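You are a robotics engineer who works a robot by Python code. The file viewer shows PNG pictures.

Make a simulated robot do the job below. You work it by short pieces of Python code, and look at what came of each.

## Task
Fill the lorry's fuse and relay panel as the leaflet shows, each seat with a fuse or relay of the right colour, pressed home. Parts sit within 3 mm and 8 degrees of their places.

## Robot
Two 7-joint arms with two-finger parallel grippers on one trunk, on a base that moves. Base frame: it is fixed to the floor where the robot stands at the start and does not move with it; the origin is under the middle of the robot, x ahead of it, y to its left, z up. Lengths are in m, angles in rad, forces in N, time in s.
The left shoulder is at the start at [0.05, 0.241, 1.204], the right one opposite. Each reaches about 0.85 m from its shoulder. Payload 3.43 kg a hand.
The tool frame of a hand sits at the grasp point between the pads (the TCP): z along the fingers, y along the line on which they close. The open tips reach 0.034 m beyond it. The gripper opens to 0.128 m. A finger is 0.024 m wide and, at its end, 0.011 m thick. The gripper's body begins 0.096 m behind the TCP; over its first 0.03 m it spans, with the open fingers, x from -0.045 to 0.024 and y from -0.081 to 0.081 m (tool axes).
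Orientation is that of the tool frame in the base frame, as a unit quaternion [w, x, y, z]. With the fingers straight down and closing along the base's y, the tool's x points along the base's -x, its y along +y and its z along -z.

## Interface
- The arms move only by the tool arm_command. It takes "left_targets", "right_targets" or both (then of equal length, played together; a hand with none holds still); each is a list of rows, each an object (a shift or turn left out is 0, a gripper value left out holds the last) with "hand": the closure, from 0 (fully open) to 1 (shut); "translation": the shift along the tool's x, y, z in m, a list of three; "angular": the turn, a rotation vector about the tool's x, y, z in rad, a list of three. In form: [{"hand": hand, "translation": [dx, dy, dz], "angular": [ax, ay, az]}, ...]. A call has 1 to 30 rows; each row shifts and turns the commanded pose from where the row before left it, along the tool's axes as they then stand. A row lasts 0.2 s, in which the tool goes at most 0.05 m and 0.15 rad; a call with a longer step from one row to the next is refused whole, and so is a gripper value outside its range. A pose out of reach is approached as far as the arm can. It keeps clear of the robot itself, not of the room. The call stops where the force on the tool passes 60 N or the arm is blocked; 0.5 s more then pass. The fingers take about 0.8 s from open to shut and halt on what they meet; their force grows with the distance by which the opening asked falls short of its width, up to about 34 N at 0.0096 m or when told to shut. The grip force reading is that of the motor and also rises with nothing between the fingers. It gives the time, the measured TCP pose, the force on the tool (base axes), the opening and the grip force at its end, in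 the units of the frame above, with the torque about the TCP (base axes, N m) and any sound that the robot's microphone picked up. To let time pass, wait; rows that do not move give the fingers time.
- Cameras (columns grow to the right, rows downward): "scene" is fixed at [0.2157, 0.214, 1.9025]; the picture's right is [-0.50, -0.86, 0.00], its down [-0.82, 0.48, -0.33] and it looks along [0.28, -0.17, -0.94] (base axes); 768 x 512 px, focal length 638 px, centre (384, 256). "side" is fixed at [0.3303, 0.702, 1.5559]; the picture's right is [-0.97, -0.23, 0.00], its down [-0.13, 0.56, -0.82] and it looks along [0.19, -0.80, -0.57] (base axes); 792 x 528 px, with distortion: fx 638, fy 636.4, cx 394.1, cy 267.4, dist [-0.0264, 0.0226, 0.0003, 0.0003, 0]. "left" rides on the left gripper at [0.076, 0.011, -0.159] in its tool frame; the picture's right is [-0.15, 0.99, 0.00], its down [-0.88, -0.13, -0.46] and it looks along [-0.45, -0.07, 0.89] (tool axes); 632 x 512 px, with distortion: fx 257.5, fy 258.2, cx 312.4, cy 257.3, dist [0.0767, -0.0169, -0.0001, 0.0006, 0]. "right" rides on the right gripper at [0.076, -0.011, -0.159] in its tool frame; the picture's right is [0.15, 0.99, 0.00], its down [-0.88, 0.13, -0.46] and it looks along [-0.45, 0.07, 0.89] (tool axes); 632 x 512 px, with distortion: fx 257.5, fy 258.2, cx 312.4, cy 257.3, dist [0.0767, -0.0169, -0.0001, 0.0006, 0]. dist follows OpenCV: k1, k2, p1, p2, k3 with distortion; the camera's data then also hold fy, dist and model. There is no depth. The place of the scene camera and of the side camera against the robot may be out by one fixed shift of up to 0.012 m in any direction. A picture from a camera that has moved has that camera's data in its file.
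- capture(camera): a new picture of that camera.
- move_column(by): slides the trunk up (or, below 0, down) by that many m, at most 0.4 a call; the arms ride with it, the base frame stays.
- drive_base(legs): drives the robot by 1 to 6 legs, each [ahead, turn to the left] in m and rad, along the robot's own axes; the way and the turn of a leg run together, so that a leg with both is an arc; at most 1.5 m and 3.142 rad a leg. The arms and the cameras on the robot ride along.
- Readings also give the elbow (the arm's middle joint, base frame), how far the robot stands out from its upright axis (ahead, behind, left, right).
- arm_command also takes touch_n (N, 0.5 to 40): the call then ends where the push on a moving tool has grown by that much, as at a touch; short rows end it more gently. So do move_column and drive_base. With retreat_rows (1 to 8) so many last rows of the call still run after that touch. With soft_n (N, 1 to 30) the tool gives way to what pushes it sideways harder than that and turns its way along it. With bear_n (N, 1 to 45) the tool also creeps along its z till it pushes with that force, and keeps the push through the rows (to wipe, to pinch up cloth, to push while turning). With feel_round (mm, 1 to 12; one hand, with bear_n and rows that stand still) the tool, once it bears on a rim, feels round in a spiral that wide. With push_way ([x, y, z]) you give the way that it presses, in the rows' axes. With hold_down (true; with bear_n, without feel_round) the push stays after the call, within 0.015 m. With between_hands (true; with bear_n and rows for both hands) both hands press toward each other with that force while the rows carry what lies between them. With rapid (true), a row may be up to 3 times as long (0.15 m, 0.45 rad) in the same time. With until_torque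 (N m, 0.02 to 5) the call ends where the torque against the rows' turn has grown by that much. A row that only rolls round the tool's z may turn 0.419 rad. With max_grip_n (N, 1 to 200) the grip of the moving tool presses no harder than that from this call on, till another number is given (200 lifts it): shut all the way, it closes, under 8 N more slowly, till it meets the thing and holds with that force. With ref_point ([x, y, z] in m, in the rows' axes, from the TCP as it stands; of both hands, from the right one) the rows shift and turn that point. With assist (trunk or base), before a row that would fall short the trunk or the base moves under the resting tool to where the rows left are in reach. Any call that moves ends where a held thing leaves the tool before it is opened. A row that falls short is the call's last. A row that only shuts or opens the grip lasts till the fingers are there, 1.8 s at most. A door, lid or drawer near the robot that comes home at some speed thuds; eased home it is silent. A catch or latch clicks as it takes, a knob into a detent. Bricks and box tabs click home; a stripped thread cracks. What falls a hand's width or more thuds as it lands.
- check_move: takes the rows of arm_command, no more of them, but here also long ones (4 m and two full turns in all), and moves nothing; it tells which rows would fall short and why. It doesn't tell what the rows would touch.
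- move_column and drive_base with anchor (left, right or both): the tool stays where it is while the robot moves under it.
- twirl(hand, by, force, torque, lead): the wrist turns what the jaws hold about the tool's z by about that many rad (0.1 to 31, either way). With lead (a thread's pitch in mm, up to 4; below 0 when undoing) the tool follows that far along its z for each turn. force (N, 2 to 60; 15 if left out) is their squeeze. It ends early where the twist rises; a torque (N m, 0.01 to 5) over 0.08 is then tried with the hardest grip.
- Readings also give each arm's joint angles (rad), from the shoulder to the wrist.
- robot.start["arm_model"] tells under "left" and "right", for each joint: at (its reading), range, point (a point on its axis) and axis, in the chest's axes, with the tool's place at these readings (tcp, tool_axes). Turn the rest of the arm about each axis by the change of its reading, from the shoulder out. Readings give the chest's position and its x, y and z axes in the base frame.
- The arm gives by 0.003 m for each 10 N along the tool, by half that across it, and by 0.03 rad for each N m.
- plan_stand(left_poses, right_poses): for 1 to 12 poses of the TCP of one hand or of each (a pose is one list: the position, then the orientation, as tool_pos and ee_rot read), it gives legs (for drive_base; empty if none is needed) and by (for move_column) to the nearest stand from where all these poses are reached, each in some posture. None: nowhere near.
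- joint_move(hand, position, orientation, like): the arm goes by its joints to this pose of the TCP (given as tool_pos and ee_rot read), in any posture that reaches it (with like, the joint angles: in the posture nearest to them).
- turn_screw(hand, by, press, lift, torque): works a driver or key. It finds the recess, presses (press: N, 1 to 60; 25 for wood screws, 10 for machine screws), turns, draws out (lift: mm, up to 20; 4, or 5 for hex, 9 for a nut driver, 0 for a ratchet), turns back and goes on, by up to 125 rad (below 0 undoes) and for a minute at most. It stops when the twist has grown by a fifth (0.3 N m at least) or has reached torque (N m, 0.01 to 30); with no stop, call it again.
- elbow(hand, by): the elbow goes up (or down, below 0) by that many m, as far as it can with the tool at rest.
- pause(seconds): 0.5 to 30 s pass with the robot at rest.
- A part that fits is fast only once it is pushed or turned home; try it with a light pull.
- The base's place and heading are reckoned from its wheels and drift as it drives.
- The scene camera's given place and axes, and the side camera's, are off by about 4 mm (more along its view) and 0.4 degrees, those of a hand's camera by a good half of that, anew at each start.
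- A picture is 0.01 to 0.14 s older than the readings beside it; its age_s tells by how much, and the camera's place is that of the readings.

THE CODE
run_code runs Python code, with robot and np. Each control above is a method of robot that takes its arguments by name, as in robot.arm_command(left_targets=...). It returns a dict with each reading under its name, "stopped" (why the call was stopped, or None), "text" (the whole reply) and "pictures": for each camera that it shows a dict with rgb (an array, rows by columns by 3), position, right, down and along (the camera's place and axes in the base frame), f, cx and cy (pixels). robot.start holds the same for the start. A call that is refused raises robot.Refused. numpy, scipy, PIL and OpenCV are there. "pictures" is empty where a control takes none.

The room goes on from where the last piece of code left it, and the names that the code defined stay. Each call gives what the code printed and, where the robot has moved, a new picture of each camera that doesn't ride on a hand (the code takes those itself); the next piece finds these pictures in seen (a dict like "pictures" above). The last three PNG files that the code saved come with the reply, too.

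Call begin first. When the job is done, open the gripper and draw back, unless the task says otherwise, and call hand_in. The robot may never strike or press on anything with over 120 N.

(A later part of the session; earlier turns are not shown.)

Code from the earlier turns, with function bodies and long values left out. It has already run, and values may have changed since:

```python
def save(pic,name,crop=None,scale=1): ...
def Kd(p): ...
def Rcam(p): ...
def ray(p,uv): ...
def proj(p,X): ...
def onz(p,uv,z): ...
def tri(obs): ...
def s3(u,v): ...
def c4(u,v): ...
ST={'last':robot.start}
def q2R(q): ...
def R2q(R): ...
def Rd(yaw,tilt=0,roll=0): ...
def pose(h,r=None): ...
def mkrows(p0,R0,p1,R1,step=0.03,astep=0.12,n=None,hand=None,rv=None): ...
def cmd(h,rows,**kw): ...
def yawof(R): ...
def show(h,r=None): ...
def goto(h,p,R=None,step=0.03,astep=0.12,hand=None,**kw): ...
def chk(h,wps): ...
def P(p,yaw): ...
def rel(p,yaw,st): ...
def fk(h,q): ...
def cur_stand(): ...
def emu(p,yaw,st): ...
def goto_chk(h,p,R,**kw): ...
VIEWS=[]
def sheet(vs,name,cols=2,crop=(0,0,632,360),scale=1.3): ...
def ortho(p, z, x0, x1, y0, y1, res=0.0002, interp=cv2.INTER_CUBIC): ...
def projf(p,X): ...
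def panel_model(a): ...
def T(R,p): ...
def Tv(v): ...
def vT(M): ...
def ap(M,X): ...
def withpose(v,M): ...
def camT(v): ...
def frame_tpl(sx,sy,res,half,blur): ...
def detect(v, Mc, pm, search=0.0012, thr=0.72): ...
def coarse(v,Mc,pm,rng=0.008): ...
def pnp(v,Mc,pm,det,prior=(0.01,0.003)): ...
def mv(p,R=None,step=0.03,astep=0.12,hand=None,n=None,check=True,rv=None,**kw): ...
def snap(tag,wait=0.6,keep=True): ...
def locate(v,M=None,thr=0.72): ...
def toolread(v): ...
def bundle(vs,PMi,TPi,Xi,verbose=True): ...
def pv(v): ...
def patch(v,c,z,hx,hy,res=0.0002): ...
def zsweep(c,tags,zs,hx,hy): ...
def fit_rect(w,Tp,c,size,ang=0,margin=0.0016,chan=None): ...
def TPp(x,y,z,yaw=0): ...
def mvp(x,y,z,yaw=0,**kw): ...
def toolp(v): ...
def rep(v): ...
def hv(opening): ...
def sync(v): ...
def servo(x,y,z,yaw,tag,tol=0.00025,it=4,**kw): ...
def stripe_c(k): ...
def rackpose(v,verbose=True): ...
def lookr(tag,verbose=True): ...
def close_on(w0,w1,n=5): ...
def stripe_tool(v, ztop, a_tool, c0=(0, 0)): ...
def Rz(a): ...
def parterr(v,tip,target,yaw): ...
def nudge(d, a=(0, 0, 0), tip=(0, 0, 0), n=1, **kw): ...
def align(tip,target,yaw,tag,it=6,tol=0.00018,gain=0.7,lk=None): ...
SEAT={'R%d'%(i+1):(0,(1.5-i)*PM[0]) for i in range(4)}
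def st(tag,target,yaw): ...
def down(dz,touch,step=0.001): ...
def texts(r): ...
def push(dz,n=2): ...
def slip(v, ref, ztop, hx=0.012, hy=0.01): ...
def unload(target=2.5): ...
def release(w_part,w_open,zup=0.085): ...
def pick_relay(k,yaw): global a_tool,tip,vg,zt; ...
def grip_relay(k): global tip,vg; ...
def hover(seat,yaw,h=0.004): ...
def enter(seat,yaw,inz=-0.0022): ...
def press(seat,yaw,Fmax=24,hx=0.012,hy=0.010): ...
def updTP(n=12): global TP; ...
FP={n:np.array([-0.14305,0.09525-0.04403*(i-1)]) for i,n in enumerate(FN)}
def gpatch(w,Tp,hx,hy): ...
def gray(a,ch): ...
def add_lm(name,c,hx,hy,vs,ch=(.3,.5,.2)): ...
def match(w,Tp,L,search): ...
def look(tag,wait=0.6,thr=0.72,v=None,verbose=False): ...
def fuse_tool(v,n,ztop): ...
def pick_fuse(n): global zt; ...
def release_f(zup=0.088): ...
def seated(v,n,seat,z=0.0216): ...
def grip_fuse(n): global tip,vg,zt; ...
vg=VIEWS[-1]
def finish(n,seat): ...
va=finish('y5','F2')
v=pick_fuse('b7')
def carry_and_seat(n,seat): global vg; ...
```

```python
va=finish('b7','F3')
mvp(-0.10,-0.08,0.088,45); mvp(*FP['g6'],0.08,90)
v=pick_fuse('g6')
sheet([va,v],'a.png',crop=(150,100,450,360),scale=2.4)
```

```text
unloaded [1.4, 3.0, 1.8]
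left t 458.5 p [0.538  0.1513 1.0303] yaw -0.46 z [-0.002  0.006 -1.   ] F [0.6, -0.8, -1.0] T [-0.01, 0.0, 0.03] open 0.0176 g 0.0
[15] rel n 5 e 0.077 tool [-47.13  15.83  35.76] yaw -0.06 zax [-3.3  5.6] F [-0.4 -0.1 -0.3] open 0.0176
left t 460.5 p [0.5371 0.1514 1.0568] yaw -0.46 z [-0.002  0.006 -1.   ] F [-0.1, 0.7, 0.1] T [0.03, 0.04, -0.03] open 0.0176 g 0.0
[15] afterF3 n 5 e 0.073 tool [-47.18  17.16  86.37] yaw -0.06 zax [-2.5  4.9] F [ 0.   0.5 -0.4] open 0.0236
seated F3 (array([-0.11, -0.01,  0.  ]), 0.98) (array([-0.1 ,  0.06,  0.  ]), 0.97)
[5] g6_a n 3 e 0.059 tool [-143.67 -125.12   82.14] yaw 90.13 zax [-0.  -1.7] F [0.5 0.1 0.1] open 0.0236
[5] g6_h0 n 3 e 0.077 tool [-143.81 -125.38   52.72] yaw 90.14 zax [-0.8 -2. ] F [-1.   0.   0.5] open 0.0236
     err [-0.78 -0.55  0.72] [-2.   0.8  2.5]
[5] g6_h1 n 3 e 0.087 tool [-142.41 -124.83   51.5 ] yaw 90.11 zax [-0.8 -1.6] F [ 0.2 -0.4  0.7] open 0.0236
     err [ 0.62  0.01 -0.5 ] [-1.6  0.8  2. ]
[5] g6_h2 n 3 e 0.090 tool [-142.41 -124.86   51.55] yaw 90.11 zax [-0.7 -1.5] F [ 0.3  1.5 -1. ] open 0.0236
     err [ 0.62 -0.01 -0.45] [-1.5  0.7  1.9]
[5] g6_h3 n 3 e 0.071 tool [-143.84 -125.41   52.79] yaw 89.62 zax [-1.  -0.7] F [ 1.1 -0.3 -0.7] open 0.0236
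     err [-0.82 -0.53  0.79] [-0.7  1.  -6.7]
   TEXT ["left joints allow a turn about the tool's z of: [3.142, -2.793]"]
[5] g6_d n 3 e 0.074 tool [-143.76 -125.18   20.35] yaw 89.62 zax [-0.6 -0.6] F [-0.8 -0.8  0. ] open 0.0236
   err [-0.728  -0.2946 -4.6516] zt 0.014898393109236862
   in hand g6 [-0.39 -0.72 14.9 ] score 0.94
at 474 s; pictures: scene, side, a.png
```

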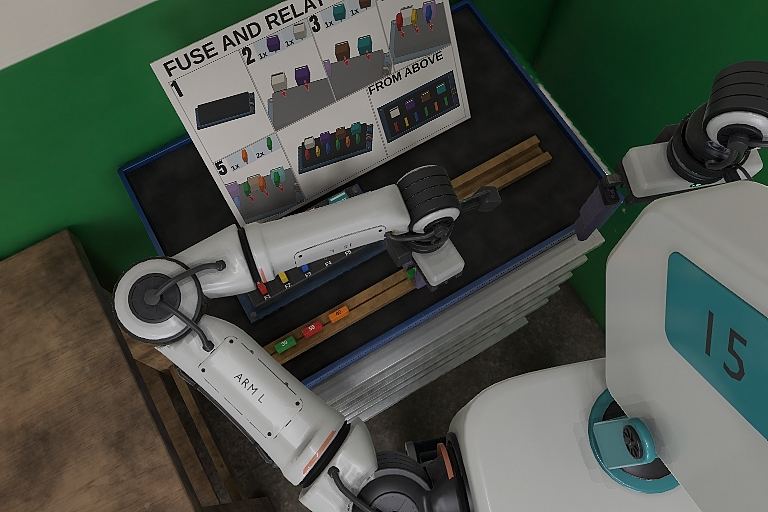

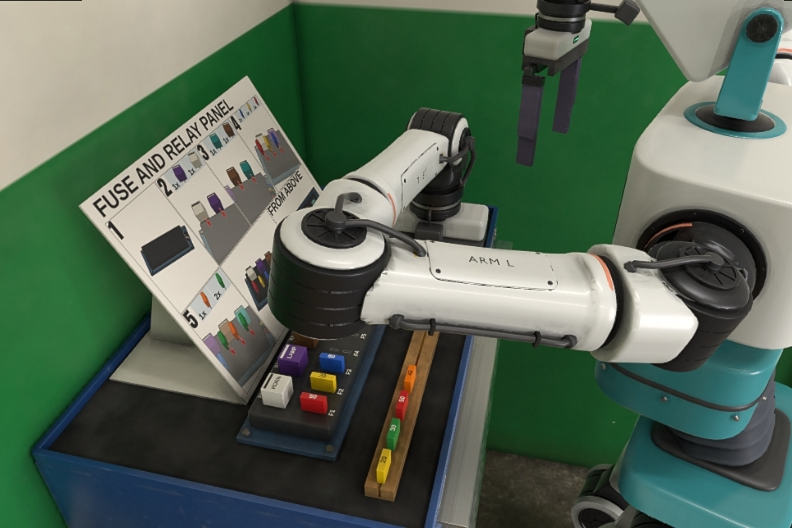

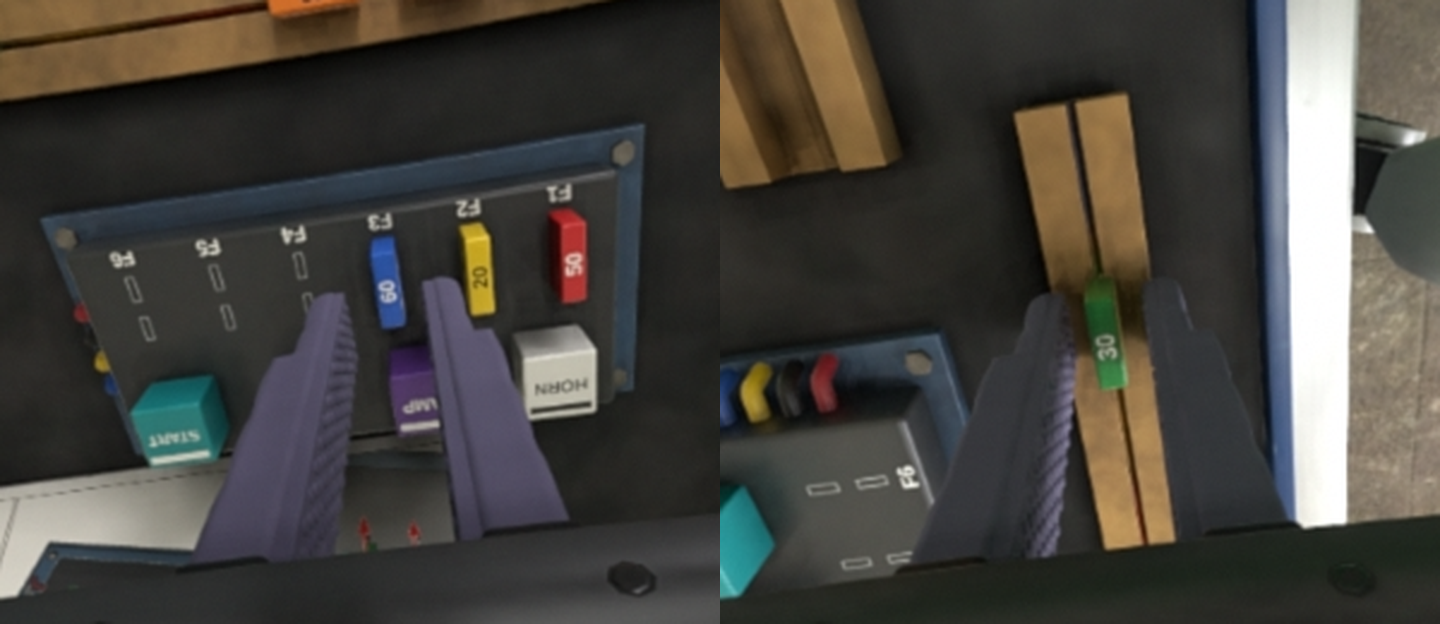

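```python
carry_and_seat('g6','F4')
```

```text
[5] g6_c n 3 e 0.089 tool [-143.75 -125.1    21.38] yaw 89.58 zax [-0.3 -1.1] F [-0.8 -1.5 -0.1] open 0.0236
[5] g6_c n 3 e 0.092 tool [-143.77 -125.11   21.33] yaw 89.58 zax [-0.4 -1.2] F [0.  0.7 0.2] open 0.0236
[5] g6_c n 3 e 0.088 tool [-142.97 -125.73   21.48] yaw 89.62 zax [-0.6 -2.1] F [-0.3  0.4 -1.2] open 0.0236
   in hand g6 [-0.94  0.07 16.03] score 0.93
   by pose [-0.8613  0.0778 16.0282]
left t 479.7 p [0.4413 0.0117 1.0142] yaw 89.19 z [-0.0014 -0.0014 -1.    ] F [0.1, 0.0, -0.8] T [0.0, 0.0, -0.02] open 0.0076 g 33.8
[6] g6_g n 4 e 0.070 tool [-142.94 -125.5    21.49] yaw 89.55 zax [-1.5 -2.2] F [ 0.6 -0.2 -0.6] open 0.0076
   in hand g6 [-0.75 -0.2  16.03] score 0.53
left t 482.1 p [0.4412 0.0115 1.0414] yaw 89.19 z [-0.0014 -0.0014 -1.    ] F [0.3, -0.2, 0.3] T [-0.01, 0.06, 0.01] open 0.0076 g 33.7
[7] g6_u n 5 e 0.062 tool [-141.86 -124.05   91.01] yaw 89.54 zax [-0.2 -0.9] F [0.3 0.4 0.6] open 0.0076
   in hand g6 [-0.73 -0.33 16.03] score 0.32
slip (array([0., 0.]), 0.81)
tip [-0.0009 -0.0001  0.0503]
[14] F4_a n 5 e 0.074 tool [-48.05 -16.8   91.23] yaw 0.20 zax [1.4 0.1] F [ 0.1  0.2 -0.8] open 0.0076
[13] F4_b n 4 e 0.064 tool [-48.68 -18.06  62.01] yaw 0.23 zax [1.2 0.7] F [-0.6 -0.3  0. ] open 0.0076
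     err [-0.77 -1.11  7.68] [ 0.7 -1.2  4.1]
[13] F4_c0 n 4 e 0.081 tool [-47.45 -17.86  54.18] yaw 0.21 zax [1.5 0.6] F [-0.5 -0.1  0.1] open 0.0076
     err [ 0.49 -0.92 -0.15] [ 0.6 -1.5  3.6]
[13] F4_c1 n 4 e 0.080 tool [-47.43 -17.88  54.25] yaw 0.21 zax [1.7 0.5] F [-0.4 -0.2 -0.1] open 0.0076
     err [ 0.51 -0.95 -0.08] [ 0.5 -1.7  3.6]
[13] F4_c2 n 4 e 0.069 tool [-47.7  -16.48  54.19] yaw 0.23 zax [0.7 0.5] F [ 0.3 -0.5  0.2] open 0.0076
     err [ 0.19  0.45 -0.14] [ 0.5 -0.7  4. ]
[13] F4_c3 n 4 e 0.070 tool [-47.73 -16.56  54.2 ] yaw 0.22 zax [0.8 0.5] F [0.3 0.1 0.1] open 0.0076
     err [ 0.17  0.38 -0.13] [ 0.5 -0.8  3.8]
[13] F4_c4 n 4 e 0.068 tool [-47.72 -16.54  54.2 ] yaw 0.22 zax [0.8 0.5] F [-0.4  0.7  0. ] open 0.0076
     err [ 0.18  0.4  -0.13] [ 0.5 -0.8  3.9]
[13] F4_p0 n 4 e 0.068 tool [-47.73 -16.52  54.2 ] yaw 0.22 zax [0.8 0.5] F [ 0.2 -0.5  0.4] open 0.0076
     tip [0.17 0.42 3.87] [ 0.5 -0.8  3.9] T [-0.01, 0.0, 0.02]
STOPPED stopped in row 10 (left hand): the force on the tool changed by as much as was asked; the commanded pose now lies on the row's line, as far along as the tool got
   TEXT ["left joints allow a turn about the tool's z of: [1.047, -4.887]"]
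[13] F4_p1 n 4 e 0.073 tool [-47.32 -16.85  45.91] yaw 0.19 zax [0.5 0.3] F [ 0.2  0.6 -0.6] open 0.0076
     tip [ 0.56  0.07 -4.42] [ 0.3 -0.5  3.3] T [0.0, -0.02, -0.03]
entered True
[13] F4_f0 n 4 e 0.071 tool [-47.4  -16.86  45.89] yaw 0.21 zax [2.1 0.3] F [-0.1  0.   4.6] open 0.0076
     tip [ 0.57  0.07 -4.44] [ 0.3 -2.1  3.6] T [0.03, 0.0, -0.01]
[13] F4_f1 n 4 e 0.071 tool [-47.55 -17.03  43.79] yaw 0.22 zax [4.1 3.5] F [0.3 1.4 5. ] open 0.0076
     tip [ 0.52  0.05 -6.54] [ 3.5 -4.2  3.9] T [0.1, -0.02, -0.03]
[13] F4_f2 n 4 e 0.074 tool [-47.69 -16.77  42.93] yaw 0.18 zax [ 6.1 -1.8] F [1.2 0.4 6.7] open 0.0076
     tip [ 0.48  0.06 -7.39] [-1.8 -6.1  3.2] T [-0.04, -0.05, -0.06]
[13] F4_f3 n 4 e 0.071 tool [-47.56 -16.91  41.85] yaw 0.19 zax [5.3 0.9] F [-0.5  1.3 10.6] open 0.0076
     tip [ 0.57  0.04 -8.48] [ 0.9 -5.3  3.3] T [0.1, 0.02, -0.08]
[13] F4_f4 n 4 e 0.075 tool [-47.73 -16.79  38.72] yaw 0.18 zax [ 7.3 -1.6] F [ 0.3  0.8 10.1] open 0.0076
     tip [  0.49   0.05 -11.6 ] [-1.6 -7.2  3.2] T [0.03, -0.03, -0.04]
   TEXT ['heard: snap']
[13] F4_f5 n 4 e 0.070 tool [-47.62 -16.8   37.24] yaw 0.20 zax [ 6.3 -1.3] F [ 0.6  0.8 11.9] open 0.0076
     tip [  0.56   0.04 -13.09] [-1.3 -6.3  3.5] T [0.06, 0.04, -0.03]
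[13] F4_f6 n 4 e 0.072 tool [-47.66 -16.82  37.13] yaw 0.20 zax [ 7.2 -1.2] F [ 0.5  2.1 19.1] open 0.0076
     tip [  0.56   0.03 -13.19] [-1.2 -7.2  3.6] T [0.07, 0.1, -0.02]
[13] F4_f7 n 4 e 0.072 tool [-47.59 -16.91  37.09] yaw 0.21 zax [5.7 0.3] F [-1.4  3.1 23. ] open 0.0076
     tip [  0.56   0.02 -13.24] [ 0.3 -5.7  3.7] T [0.15, 0.17, -0.04]
at 509 s; pictures: scene, side, a.png
```

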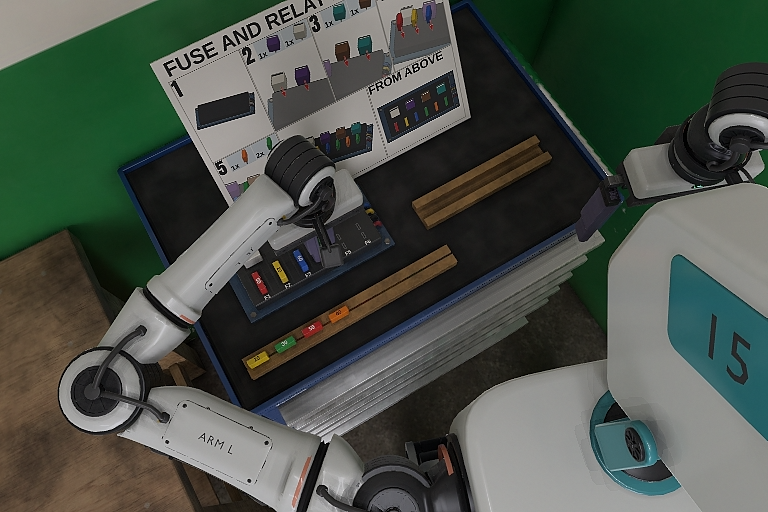

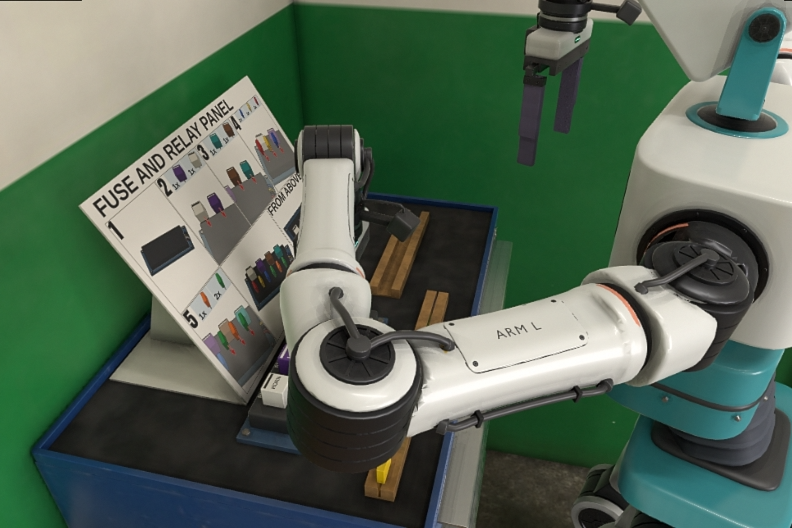

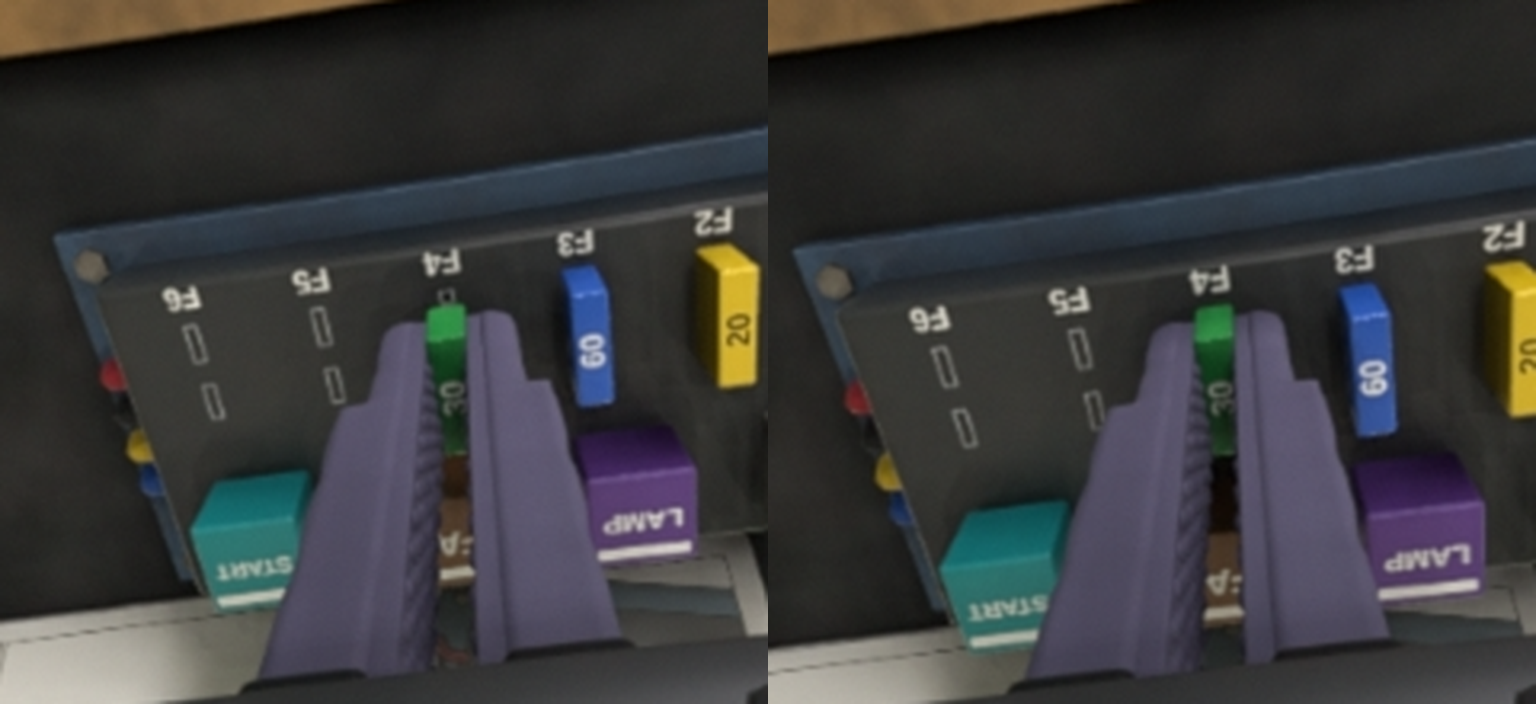

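```python
va=finish('g6','F4')
mvp(-0.10,-0.01,0.088,45); mvp(*FP['o3'],0.075,90)
v=pick_fuse('o3'); print(ST['last']['left_joint angles'],ST['last']['left_elbow'])
sheet([va,v],'a.png',crop=(150,100,450,360),scale=2.4)
```

```text
unloaded [0.8, 2.2, 3.0]
left t 515.1 p [0.5373 0.1157 1.0299] yaw -0.23 z [ 0.002  0.004 -1.   ] F [-0.1, 0.0, 0.1] T [0.02, -0.01, 0.0] open 0.0173 g 0.1
[12] rel n 3 e 0.075 tool [-47.96 -18.19  36.13] yaw 0.17 zax [1.2 4.5] F [ 0.5  0.4 -0.1] open 0.0173
left t 517.1 p [0.5365 0.117  1.0568] yaw -0.23 z [ 0.002  0.004 -1.   ] F [0.6, 0.9, -0.1] T [0.02, -0.02, 0.01] open 0.0173 g 0.1
[12] afterF4 n 3 e 0.059 tool [-48.53 -17.03  87.27] yaw 0.18 zax [1.7 4. ] F [-0.4 -0.5  0.1] open 0.0237
seated F4 (array([ 0.21, -0.05,  0.  ]), 0.99) (array([0.22, 0.07, 0.  ]), 0.97)
[12] o3_a n 4 e 0.082 tool [-143.16    8.47   75.63] yaw 89.75 zax [-1.6 -3.9] F [-0.1  0.7 -0.8] open 0.0237
[12] o3_h0 n 4 e 0.073 tool [-143.32    7.59   52.48] yaw 89.71 zax [-1.4 -4.5] F [ 0.7  0.2 -0.3] open 0.0237
     err [-0.32  0.25  0.48] [-4.5  1.4 -5. ]
[12] o3_h1 n 4 e 0.086 tool [-142.51    6.8    52.51] yaw 90.23 zax [2.5 3.2] F [ 0.1 -0.3  0.3] open 0.0237
     err [ 0.63 -0.28  0.51] [ 3.2 -2.5  4. ]
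[12] o3_h2 n 4 e 0.083 tool [-142.57    6.86   51.44] yaw 90.20 zax [2.9 3.3] F [0.6 0.9 0. ] open 0.0237
     err [ 0.57 -0.22 -0.56] [ 3.3 -2.9  3.6]
[12] o3_h3 n 4 e 0.082 tool [-142.43    7.1    51.43] yaw 90.23 zax [-1.6 -4. ] F [0.1 0.4 0.7] open 0.0237
     err [ 0.57 -0.22 -0.57] [-4.   1.6  4.1]
   TEXT ["left joints allow a turn about the tool's z of: [2.793, -2.967]"]
[10] o3_d n 4 e 0.075 tool [-142.84    7.34   22.1 ] yaw 90.22 zax [-1.4 -4. ] F [ 0.4 -0.1  0.5] open 0.0237
   err [ 0.1702  0.0542 -2.8974] zt 0.016652375401828134
   in hand o3 [ 0.37  0.27 16.65] score 0.81
[1.778, 1.25, -1.592, 2.372, -1.398, 1.642, -0.091] [0.395, 0.4408, 1.2276]
at 530 s; pictures: scene, side, a.png
```

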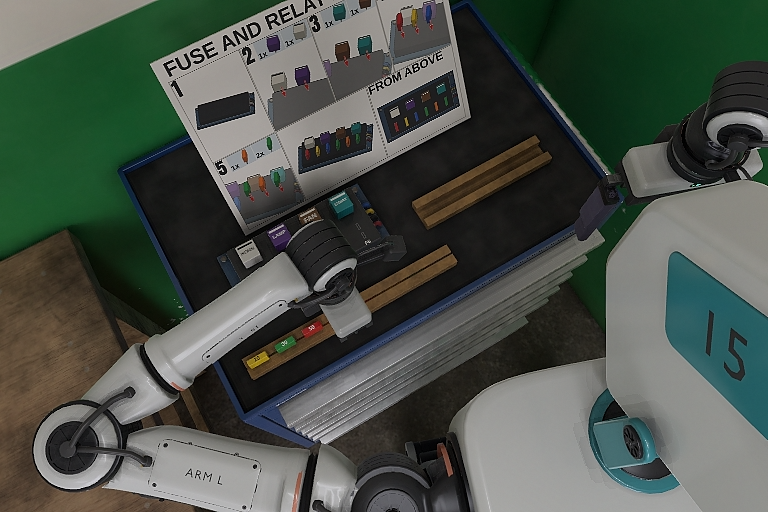

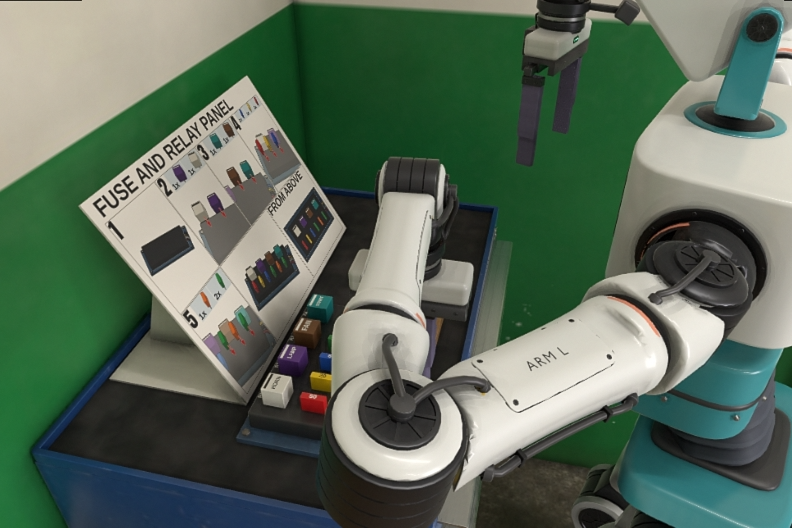

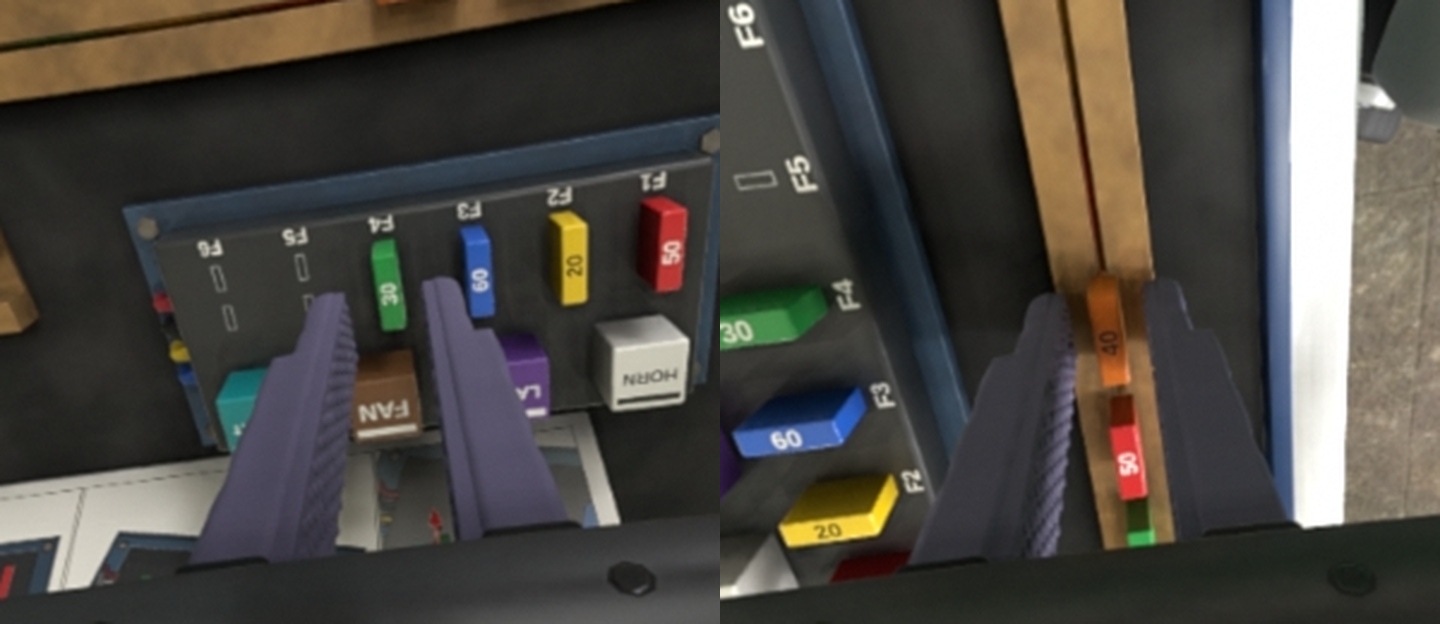

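```python
carry_and_seat('o3','F5')
```

```text
in hand o3 [ 0.37  0.27 16.65] score 0.81
   by pose [ 0.0865  0.1825 16.6531]
left t 533.2 p [0.4426 0.1437 1.0166] yaw 89.84 z [-0.     -0.0028 -1.    ] F [-0.7, 0.3, 0.0] T [-0.01, 0.01, -0.02] open 0.0078 g 33.6
[10] o3_g n 4 e 0.071 tool [-142.86    7.31   22.2 ] yaw 90.25 zax [-1.6 -3.7] F [ 0.1 -0.1  1.6] open 0.0078
   in hand o3 [ 0.3  -0.25 16.65] score 0.85
left t 535.6 p [0.443  0.1422 1.0403] yaw 89.84 z [-0.0028 -0.0028 -1.    ] F [0.4, 0.5, 0.4] T [-0.01, 0.01, 0.05] open 0.0078 g 34.1
[10] o3_u n 4 e 0.058 tool [-142.51    5.61   91.79] yaw 90.23 zax [-1.4 -2.8] F [-0.2  0.6 -0.8] open 0.0078
   in hand o3 [ 0.3  -0.45 16.65] score 0.75
slip (array([-0.1,  0.3]), 0.84)
tip [ 0.0001 -0.0001  0.051 ]
[11] F5_a n 3 e 0.064 tool [-47.08 -50.65  89.25] yaw -0.20 zax [-1.3  3.2] F [ 0.2 -0.2  1. ] open 0.0078
[10] F5_b n 2 e 0.048 tool [-47.   -51.43  63.82] yaw -0.19 zax [-1.4  2.9] F [-0.2 -0.2  0.4] open 0.0078
     err [-0.16 -0.36  8.87] [ 2.9  1.4 -3.3]
[10] F5_c0 n 2 e 0.074 tool [-46.96 -51.29  55.51] yaw -0.20 zax [-0.9  2.7] F [-0.6  0.3 -0.2] open 0.0078
     err [-0.1  -0.23  0.56] [ 2.7  0.9 -3.4]
[10] F5_p0 n 2 e 0.076 tool [-46.93 -51.31  55.57] yaw -0.20 zax [-0.8  2.7] F [ 0.  -0.8 -0.2] open 0.0078
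     tip [-0.06 -0.25  4.62] [ 2.7  0.8 -3.4] T [-0.01, -0.03, -0.02]
STOPPED stopped in row 11 (left hand): the force on the tool changed by as much as was asked; the commanded pose now lies on the row's line, as far along as the tool got
   TEXT ["left joints allow a turn about the tool's z of: [1.222, -4.887]"]
[10] F5_p1 n 2 e 0.060 tool [-46.78 -50.95  46.61] yaw -0.15 zax [-1.5  2.4] F [-0.1 -0.4 -1.2] open 0.0078
     tip [ 0.05  0.09 -4.35] [ 2.4  1.5 -2.5] T [0.01, 0.0, -0.01]
entered True
[10] F5_f0 n 2 e 0.060 tool [-46.86 -50.96  46.6 ] yaw -0.14 zax [0.  2.3] F [0.  2.  3.5] open 0.0078
     tip [ 0.05  0.08 -4.35] [ 2.3 -0.  -2.5] T [0.05, 0.0, 0.03]
     slip (array([0. , 0.3]), 0.88)
[10] F5_f1 n 2 e 0.058 tool [-46.77 -50.99  44.26] yaw -0.11 zax [0.1 2.8] F [0.4 0.  4.1] open 0.0078
     tip [ 0.15  0.07 -6.69] [ 2.8 -0.1 -2. ] T [0.01, 0.04, 0.03]
     slip (array([0. , 0.3]), 0.88)
[10] F5_f2 n 2 e 0.053 tool [-46.8  -51.02  43.08] yaw -0.11 zax [1.6 3. ] F [-0.8  0.3  8.9] open 0.0078
     tip [ 0.2   0.05 -7.87] [ 3.  -1.6 -1.9] T [0.08, 0.0, 0.01]
     slip (array([0. , 0.3]), 0.88)
[10] F5_f3 n 2 e 0.053 tool [-46.84 -51.01  42.38] yaw -0.11 zax [3.1 2.7] F [-0.8  1.7 10.6] open 0.0078
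     tip [ 0.22  0.05 -8.57] [ 2.7 -3.1 -2. ] T [0.11, 0.01, 0.04]
     slip (array([0. , 0.3]), 0.88)
[10] F5_f4 n 2 e 0.064 tool [-46.74 -50.98  39.59] yaw -0.11 zax [3.5 2.3] F [0.4 1.7 9.9] open 0.0078
     tip [  0.35   0.06 -11.36] [ 2.3 -3.5 -1.9] T [0.06, 0.06, 0.02]
     slip (array([0. , 0.3]), 0.88)
   TEXT ['heard: snap']
[10] F5_f5 n 2 e 0.063 tool [-46.66 -50.94  37.86] yaw -0.11 zax [3.3 1.7] F [-0.1  1.6 12.3] open 0.0078
     tip [  0.42   0.06 -13.09] [ 1.7 -3.3 -2. ] T [0.06, 0.04, 0.06]
     slip (array([0. , 0.3]), 0.87)
[10] F5_f6 n 2 e 0.068 tool [-46.71 -50.95  37.82] yaw -0.11 zax [4.6 1.6] F [-1.5  3.5 18.3] open 0.0078
     tip [  0.43   0.05 -13.14] [ 1.6 -4.6 -1.8] T [0.1, 0.1, 0.04]
     slip (array([0. , 0.3]), 0.88)
[10] F5_f7 n 2 e 0.066 tool [-46.73 -50.98  37.75] yaw -0.09 zax [5.4 2. ] F [-1.3  3.5 21.5] open 0.0078
     tip [  0.45   0.05 -13.21] [ 2.  -5.4 -1.6] T [0.15, 0.1, 0.04]
     slip (array([0. , 0.3]), 0.88)
at 558 s; pictures: scene, side, a.png
```

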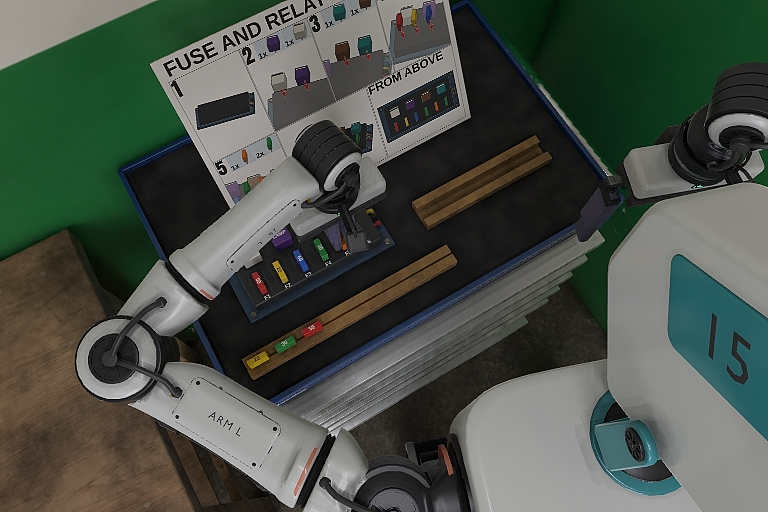

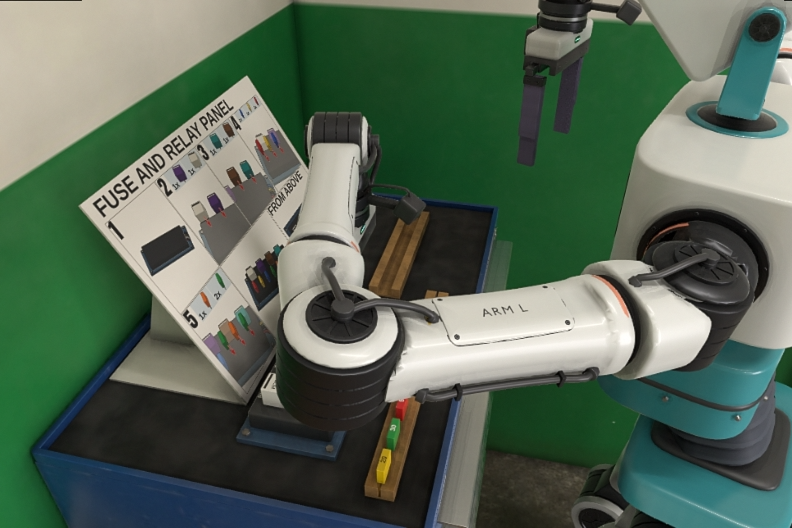

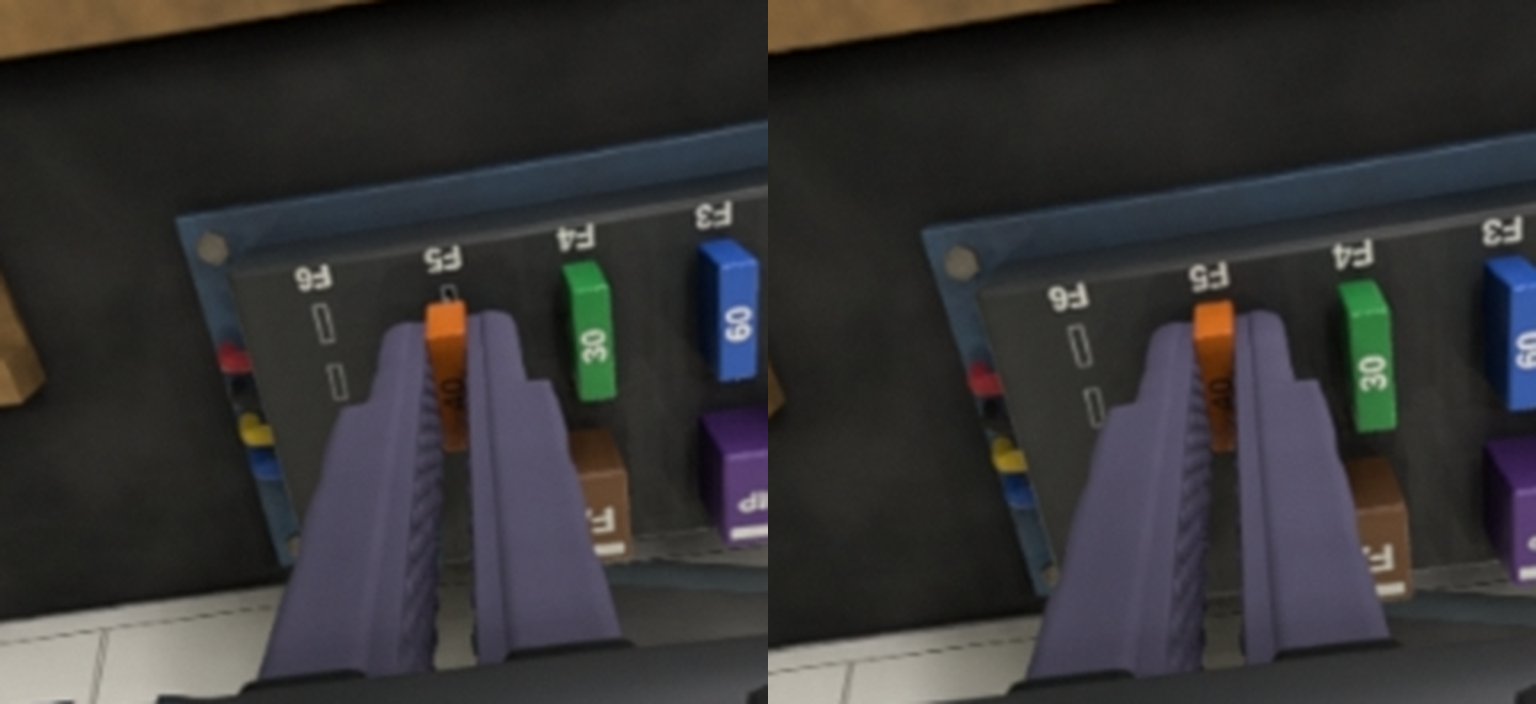

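```python
va=finish('o3','F5')
def wp(x,y,z,yaw): M=TPp(x,y,z,yaw); return (M[:3,3],M[:3,:3])
print(chk('left',[wp(-0.10,0.02,0.085,45),wp(*FP['g1'],0.07,90),wp(*FP['g1'],0.021,90),wp(*FP['g1'],0.092,90),wp(-0.095,0.005,0.093,45),wp(*SEAT['F6'],0.09,0)]))
mvp(-0.10,0.02,0.085,45); mvp(*FP['g1'],0.07,90,step=0.015); print(ST['last']['left_joint angles'],ST['last']['left_elbow'])
v=look('g1pre')
sheet([va,v],'a.png',crop=(150,100,450,360),scale=2.4)
```

```text
unloaded [-0.1, 0.8, 3.0]
left t 563.5 p [0.5374 0.0858 1.0303] yaw -0.69 z [-0.002  0.002 -1.   ] F [0.5, 0.0, -0.2] T [-0.01, 0.02, 0.02] open 0.0177 g 0.1
[9] rel n 1 e 0.064 tool [-46.41 -50.94  35.71] yaw -0.12 zax [-0.7  2.7] F [ 0.4  0.4 -0.1] open 0.0177
left t 565.6 p [0.5364 0.0845 1.0581] yaw -0.69 z [ 0.     0.002 -1.   ] F [0.1, -0.5, 0.2] T [0.02, 0.0, 0.01] open 0.0177 g 0.0
[9] afterF5 n 1 e 0.057 tool [-47.73 -50.94  88.05] yaw -0.11 zax [0.2 2. ] F [ 0.9  0.2 -0.1] open 0.0236
seated F5 (array([0.33, 0.09, 0.  ]), 0.87) (array([0.32, 0.11, 0.  ]), 0.94)
every row is in reach
[1.855, 1.56, -1.456, 2.356, -1.281, 1.841, -0.382] [0.3165, 0.4934, 1.2136]
[6] g1pre n 0 e 0.053 tool [-143.25   96.31   69.88] yaw 90.12 zax [ 1.7 -3.1] F [-0.2 -0.1  0. ] open 0.0236
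at 572 s; pictures: scene, side, a.png
```

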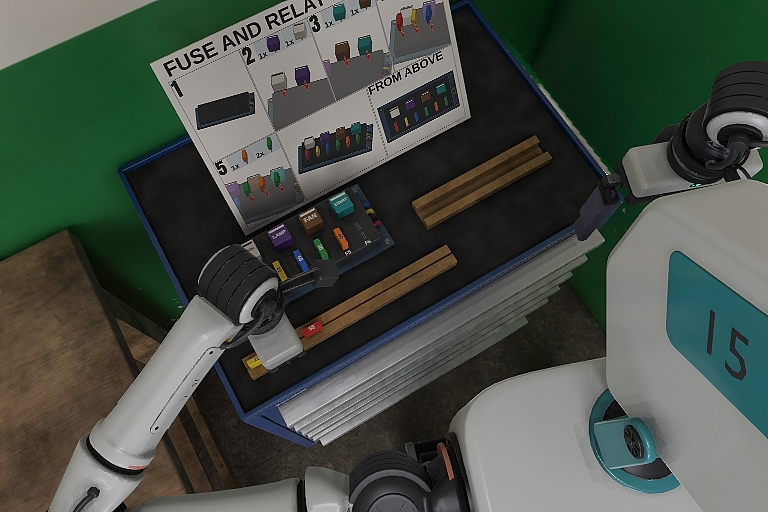

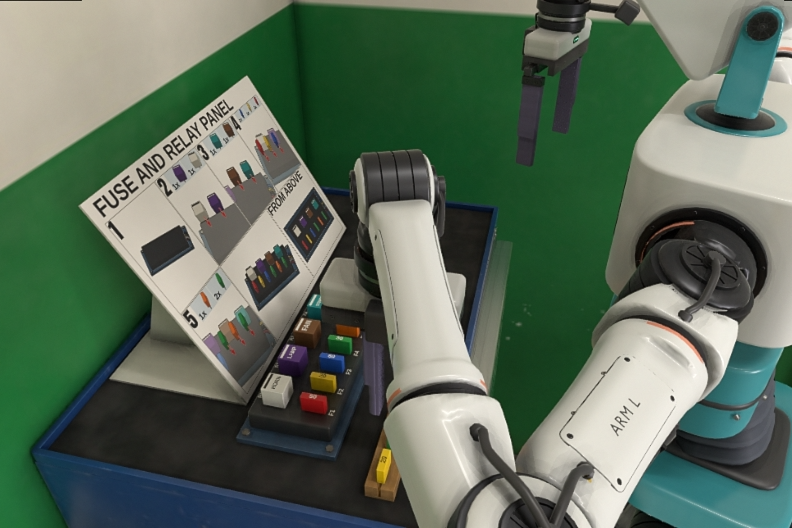

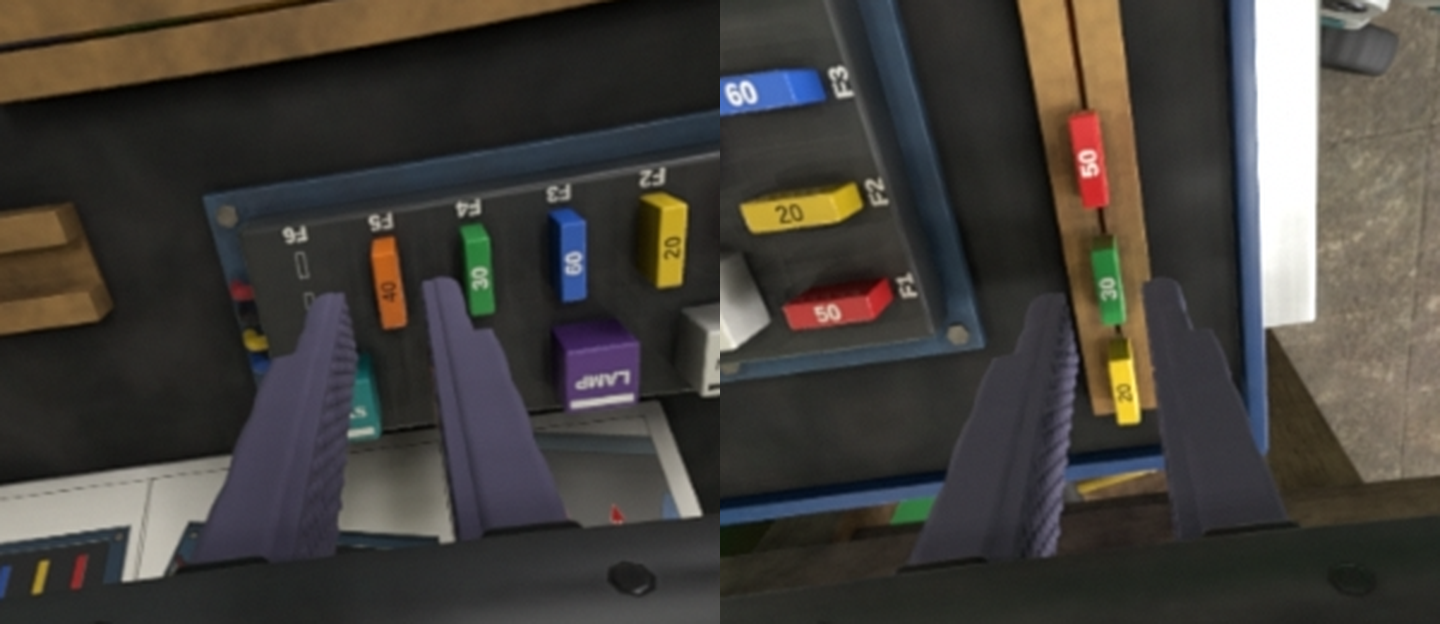

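```python
v=pick_fuse('g1'); print(ST['last']['left_joint angles'],ST['last']['left_elbow'])
save(v,'a.png',crop=(130,60,450,360),scale=3)
```

```text
[6] g1_a n 0 e 0.053 tool [-143.23   96.25   69.94] yaw 90.10 zax [ 1.8 -3.1] F [-0.7  0.1  0.3] open 0.0236
[6] g1_h0 n 0 e 0.083 tool [-142.64   94.89   51.5 ] yaw 90.12 zax [ 3.3 -3.8] F [0.7 0.6 0.1] open 0.0236
     err [ 0.53 -0.49 -0.5 ] [-3.8 -3.3  2. ]
[6] g1_h1 n 0 e 0.076 tool [-142.27   94.84   51.81] yaw 90.10 zax [-5.2  0.2] F [0.3 0.4 0.1] open 0.0236
     err [ 0.61 -0.4  -0.19] [0.2 5.2 1.7]
[6] g1_h2 n 0 e 0.085 tool [-143.14   95.32   52.82] yaw 90.13 zax [-4.9  1.2] F [ 0.1  0.1 -0.1] open 0.0236
     err [-0.26  0.11  0.82] [1.2 4.9 2.2]
   TEXT ["left joints allow a turn about the tool's z of: [2.443, -3.316]"]
[6] g1_d n 0 e 0.096 tool [-143.77   96.02   19.94] yaw 90.14 zax [-4.3  1.3] F [ 0.3 -0.1  0.5] open 0.0236
   err [-0.8299  0.8023 -5.0594] zt 0.014490314264462106
   in hand g1 [ 0.77 -0.82 14.49] score 0.98
[1.733, 1.595, -1.536, 2.4, -1.424, 1.709, -0.407] [0.3083, 0.4989, 1.2044]
at 579 s; pictures: scene, side, a.png
```

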